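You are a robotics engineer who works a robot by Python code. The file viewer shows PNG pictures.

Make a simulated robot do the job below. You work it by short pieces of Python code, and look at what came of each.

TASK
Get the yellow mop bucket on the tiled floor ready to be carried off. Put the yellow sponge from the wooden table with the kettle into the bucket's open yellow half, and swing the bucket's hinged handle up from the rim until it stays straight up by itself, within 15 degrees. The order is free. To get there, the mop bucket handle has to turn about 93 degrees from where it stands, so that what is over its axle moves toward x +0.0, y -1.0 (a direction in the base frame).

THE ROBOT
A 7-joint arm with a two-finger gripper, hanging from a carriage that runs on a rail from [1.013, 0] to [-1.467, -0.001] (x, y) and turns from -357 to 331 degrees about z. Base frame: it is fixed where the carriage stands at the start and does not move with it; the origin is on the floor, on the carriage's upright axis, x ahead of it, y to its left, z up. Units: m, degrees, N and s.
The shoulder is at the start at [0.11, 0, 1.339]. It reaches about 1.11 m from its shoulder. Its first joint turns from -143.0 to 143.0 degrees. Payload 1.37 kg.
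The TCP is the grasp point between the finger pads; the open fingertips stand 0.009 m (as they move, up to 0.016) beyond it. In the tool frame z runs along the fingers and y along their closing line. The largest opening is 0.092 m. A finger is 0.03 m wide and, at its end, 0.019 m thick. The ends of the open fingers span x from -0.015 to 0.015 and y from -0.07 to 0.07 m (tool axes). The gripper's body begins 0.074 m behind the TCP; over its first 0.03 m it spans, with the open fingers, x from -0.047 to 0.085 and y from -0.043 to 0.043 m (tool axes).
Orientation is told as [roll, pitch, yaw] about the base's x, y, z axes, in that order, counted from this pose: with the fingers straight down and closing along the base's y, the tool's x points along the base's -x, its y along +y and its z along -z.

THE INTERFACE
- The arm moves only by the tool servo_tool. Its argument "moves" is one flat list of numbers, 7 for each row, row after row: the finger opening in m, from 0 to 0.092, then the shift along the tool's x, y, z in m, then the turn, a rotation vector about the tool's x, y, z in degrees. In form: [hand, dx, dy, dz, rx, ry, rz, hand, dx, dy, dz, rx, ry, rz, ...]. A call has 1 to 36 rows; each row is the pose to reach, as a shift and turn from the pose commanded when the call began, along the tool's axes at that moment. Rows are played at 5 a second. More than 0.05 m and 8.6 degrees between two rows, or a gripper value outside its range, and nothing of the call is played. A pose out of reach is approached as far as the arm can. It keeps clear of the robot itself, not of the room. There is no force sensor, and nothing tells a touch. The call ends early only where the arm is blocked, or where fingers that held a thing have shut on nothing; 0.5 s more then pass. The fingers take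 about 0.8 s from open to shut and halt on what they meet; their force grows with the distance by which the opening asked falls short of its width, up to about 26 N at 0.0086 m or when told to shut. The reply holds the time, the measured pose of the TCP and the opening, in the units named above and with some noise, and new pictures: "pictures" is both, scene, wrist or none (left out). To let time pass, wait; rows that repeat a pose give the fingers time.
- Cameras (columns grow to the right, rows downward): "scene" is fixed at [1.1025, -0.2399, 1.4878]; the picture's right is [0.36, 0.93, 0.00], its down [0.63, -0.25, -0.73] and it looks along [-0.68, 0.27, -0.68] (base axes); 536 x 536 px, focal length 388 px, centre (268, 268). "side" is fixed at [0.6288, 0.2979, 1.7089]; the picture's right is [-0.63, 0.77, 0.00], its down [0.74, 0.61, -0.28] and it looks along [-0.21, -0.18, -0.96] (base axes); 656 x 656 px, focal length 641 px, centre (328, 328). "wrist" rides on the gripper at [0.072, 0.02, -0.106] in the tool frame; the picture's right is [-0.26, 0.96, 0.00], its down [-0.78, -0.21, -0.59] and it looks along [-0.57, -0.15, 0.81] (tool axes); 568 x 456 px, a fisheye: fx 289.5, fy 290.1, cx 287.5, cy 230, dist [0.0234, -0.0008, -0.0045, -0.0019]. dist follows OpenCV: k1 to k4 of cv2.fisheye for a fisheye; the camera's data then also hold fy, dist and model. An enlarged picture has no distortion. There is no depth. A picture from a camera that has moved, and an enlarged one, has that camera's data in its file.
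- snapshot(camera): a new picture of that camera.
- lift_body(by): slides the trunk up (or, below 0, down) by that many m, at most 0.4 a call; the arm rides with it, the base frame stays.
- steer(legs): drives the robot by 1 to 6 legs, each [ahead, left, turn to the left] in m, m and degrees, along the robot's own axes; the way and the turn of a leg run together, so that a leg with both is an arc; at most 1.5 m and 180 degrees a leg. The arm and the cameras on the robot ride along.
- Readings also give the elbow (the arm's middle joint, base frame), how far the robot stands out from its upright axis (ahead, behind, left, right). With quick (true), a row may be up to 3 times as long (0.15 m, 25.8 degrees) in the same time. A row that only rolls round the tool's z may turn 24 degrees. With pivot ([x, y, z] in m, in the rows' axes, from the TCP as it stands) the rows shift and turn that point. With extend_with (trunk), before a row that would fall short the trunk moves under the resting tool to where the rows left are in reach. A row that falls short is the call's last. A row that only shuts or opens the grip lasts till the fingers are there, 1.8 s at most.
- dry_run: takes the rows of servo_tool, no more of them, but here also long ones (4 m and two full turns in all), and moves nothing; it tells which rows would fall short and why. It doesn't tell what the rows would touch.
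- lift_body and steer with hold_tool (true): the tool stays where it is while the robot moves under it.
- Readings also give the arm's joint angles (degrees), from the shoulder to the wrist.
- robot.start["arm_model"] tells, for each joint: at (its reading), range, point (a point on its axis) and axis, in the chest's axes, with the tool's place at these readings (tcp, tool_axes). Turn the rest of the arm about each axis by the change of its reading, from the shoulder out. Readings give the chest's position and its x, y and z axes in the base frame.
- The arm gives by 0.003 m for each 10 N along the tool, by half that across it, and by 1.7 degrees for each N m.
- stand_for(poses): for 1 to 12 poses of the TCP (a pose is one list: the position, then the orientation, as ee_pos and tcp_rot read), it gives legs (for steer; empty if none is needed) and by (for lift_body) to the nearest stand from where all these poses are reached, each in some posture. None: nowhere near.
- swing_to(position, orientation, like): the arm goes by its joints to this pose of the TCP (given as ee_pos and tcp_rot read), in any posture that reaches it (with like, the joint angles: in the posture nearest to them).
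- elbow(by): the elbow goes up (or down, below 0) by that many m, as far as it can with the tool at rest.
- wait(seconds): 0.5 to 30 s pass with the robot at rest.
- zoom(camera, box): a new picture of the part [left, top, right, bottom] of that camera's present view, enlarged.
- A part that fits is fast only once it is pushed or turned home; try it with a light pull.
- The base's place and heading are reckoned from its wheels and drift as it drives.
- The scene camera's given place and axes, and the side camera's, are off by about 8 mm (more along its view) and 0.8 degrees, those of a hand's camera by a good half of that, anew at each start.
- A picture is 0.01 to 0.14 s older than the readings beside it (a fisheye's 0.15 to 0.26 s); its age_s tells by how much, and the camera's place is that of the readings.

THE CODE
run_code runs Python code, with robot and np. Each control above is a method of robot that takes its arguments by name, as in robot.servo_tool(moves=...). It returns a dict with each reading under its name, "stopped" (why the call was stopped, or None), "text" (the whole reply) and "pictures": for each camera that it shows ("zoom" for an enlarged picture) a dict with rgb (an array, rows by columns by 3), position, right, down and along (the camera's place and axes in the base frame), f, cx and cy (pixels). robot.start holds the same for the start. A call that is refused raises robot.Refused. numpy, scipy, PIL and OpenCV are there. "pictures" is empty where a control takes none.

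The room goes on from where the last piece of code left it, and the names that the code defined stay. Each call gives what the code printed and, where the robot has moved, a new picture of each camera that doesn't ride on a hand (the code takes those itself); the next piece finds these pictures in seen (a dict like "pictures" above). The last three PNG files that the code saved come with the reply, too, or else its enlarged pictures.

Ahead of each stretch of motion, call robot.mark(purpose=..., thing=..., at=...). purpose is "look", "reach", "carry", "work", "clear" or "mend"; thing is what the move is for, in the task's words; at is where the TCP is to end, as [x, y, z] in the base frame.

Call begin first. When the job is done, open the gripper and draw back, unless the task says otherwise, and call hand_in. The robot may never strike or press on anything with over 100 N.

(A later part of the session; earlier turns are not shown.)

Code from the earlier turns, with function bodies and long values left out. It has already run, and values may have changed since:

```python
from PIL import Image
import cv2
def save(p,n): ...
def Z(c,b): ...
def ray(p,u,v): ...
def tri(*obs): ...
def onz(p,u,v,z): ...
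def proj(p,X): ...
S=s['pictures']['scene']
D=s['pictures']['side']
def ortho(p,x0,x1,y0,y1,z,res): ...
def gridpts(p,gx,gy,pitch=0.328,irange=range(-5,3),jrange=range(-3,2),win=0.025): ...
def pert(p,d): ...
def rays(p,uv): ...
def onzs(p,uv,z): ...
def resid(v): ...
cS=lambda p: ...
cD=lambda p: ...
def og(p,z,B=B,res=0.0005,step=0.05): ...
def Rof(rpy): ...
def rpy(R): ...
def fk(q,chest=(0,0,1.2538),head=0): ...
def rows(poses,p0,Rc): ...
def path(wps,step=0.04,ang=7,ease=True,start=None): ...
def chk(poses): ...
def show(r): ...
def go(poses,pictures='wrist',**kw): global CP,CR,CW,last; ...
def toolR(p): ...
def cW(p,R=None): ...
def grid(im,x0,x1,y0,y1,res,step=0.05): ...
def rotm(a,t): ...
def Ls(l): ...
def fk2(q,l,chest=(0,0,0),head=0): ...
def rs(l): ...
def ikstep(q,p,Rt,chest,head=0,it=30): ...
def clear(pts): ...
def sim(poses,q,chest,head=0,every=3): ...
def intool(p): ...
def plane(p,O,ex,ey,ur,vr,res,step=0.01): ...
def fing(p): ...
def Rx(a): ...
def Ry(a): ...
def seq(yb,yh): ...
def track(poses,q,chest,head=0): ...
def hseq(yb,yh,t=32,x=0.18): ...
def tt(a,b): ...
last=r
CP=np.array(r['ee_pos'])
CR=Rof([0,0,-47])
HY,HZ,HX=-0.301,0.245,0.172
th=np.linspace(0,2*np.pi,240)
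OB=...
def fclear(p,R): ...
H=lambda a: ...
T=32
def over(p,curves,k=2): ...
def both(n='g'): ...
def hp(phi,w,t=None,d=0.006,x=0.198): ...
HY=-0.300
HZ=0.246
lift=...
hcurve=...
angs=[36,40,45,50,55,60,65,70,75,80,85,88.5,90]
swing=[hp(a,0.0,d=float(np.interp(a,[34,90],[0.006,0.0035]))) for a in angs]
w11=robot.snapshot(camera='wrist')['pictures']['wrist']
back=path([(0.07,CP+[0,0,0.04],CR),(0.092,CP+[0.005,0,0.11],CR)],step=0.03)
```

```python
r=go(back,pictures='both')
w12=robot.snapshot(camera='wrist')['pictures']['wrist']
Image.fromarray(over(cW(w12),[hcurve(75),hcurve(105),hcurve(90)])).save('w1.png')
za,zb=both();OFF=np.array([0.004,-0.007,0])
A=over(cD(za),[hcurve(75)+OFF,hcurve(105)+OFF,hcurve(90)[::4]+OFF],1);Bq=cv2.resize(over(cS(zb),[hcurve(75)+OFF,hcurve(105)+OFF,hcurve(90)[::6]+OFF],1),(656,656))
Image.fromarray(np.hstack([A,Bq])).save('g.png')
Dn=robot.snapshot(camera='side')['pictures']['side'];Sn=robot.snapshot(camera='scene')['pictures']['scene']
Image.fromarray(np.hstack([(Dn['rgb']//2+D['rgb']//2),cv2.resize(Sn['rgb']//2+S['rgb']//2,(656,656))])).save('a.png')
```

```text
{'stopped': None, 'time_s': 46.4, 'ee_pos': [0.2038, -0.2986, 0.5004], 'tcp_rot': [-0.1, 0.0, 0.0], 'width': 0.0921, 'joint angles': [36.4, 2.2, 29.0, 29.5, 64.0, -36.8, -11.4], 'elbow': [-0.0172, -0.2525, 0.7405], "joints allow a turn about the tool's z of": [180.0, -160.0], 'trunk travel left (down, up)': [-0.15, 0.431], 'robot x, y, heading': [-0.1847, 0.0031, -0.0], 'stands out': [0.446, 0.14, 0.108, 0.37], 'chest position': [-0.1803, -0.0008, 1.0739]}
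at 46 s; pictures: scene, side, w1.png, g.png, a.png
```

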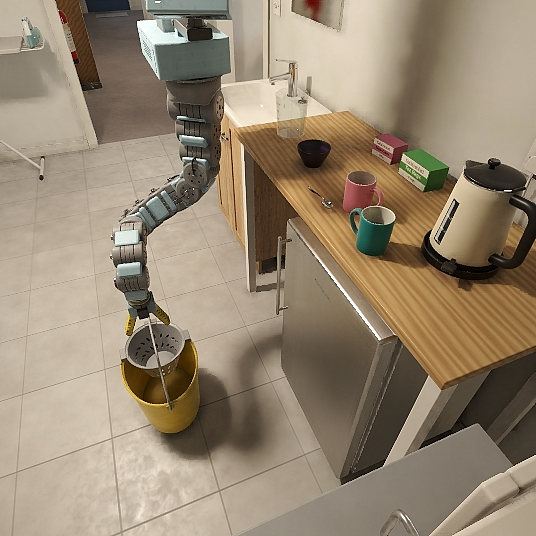

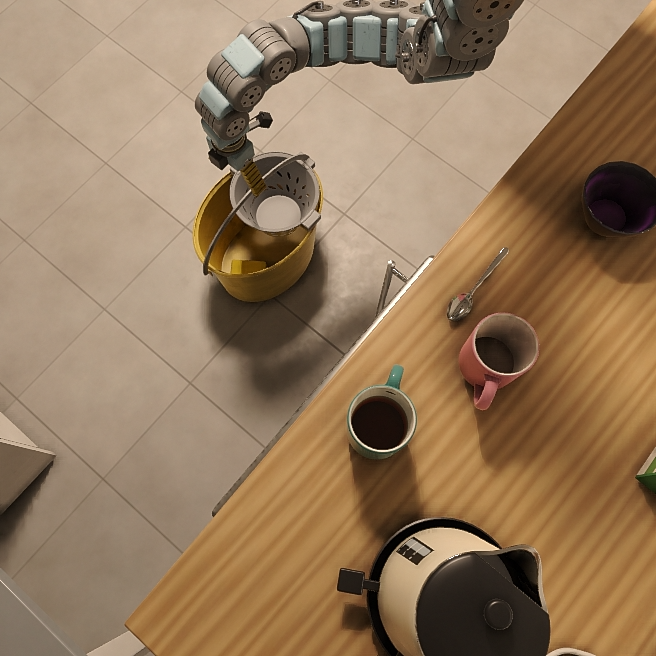

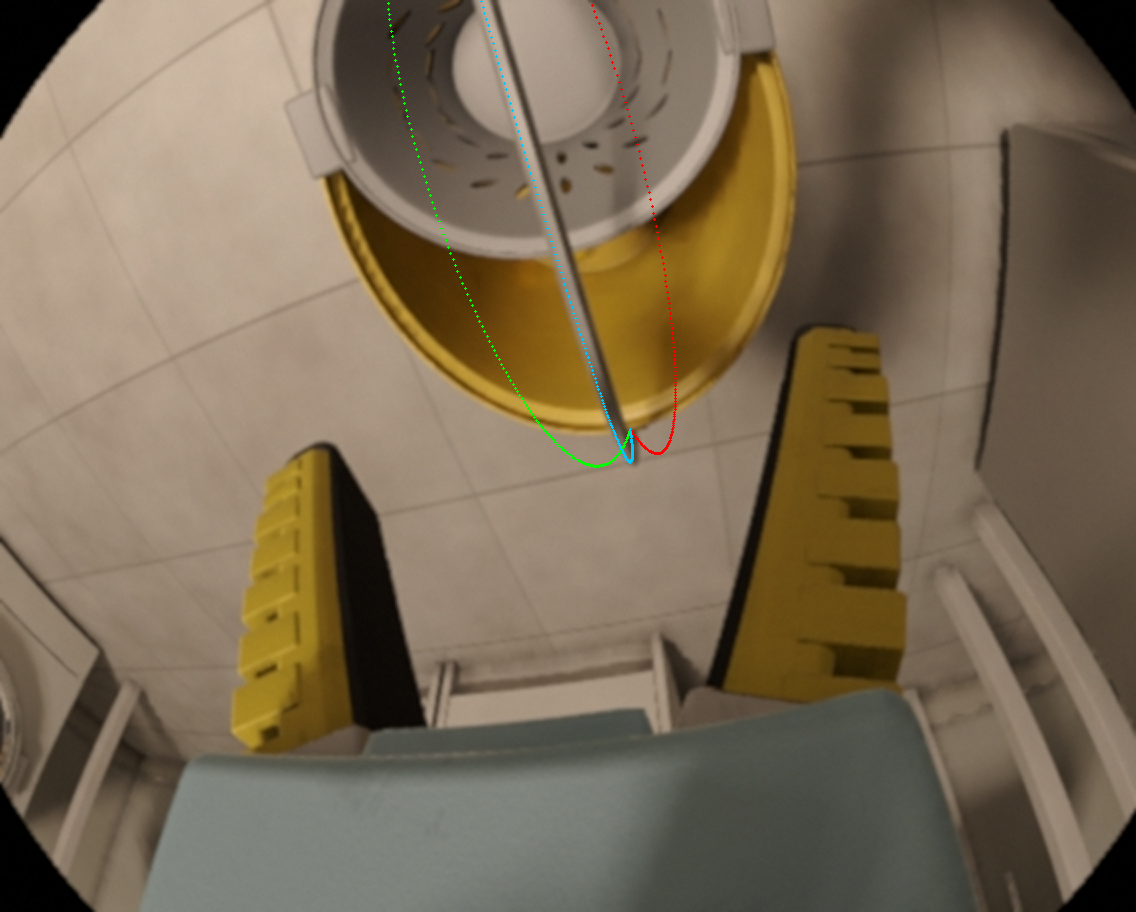

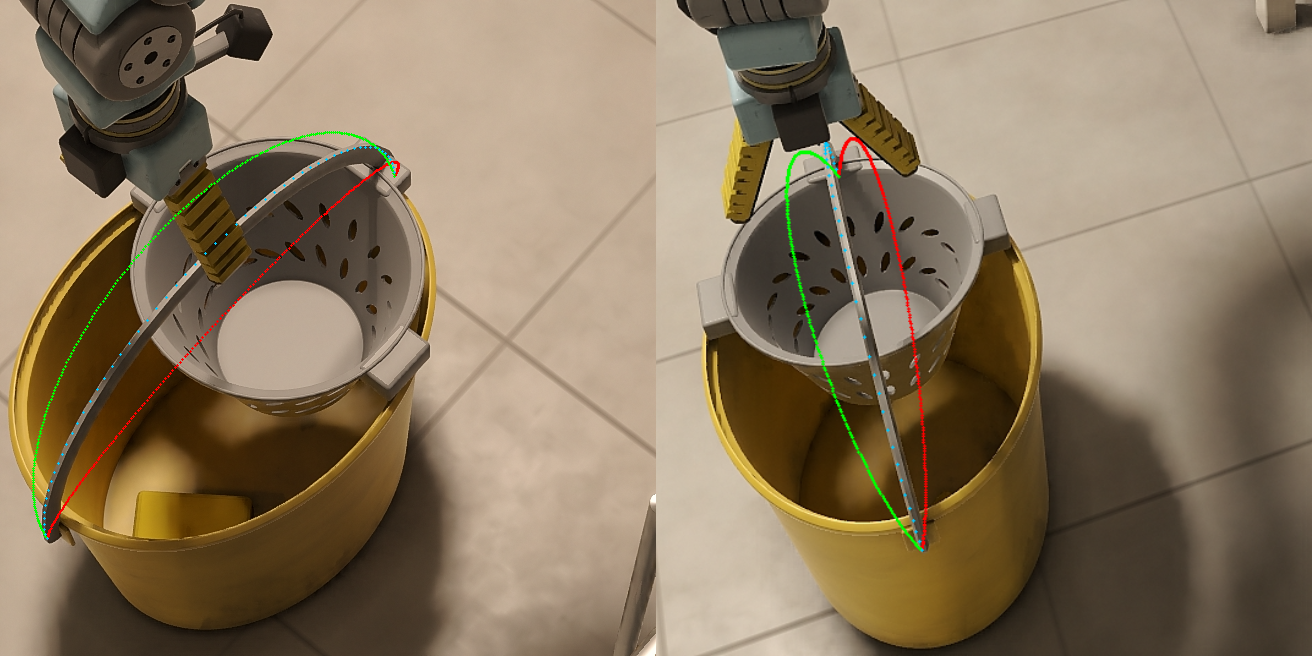

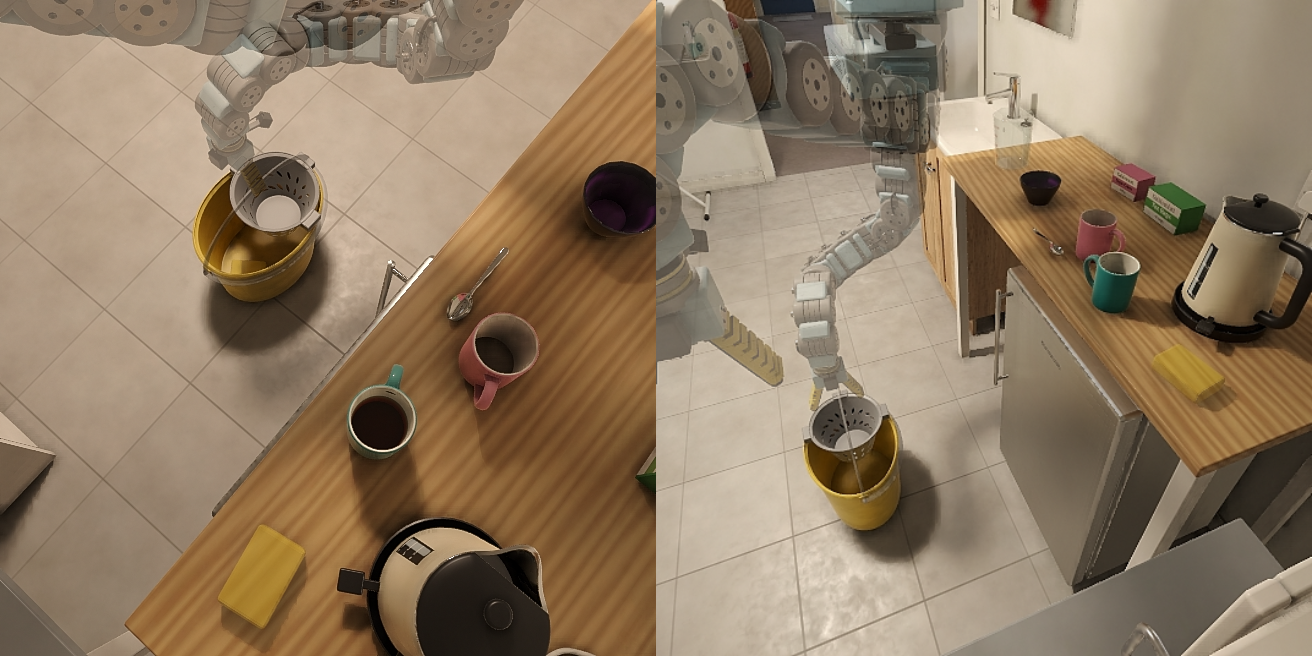

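Request:
hand_in()

```text
Handed in.
```

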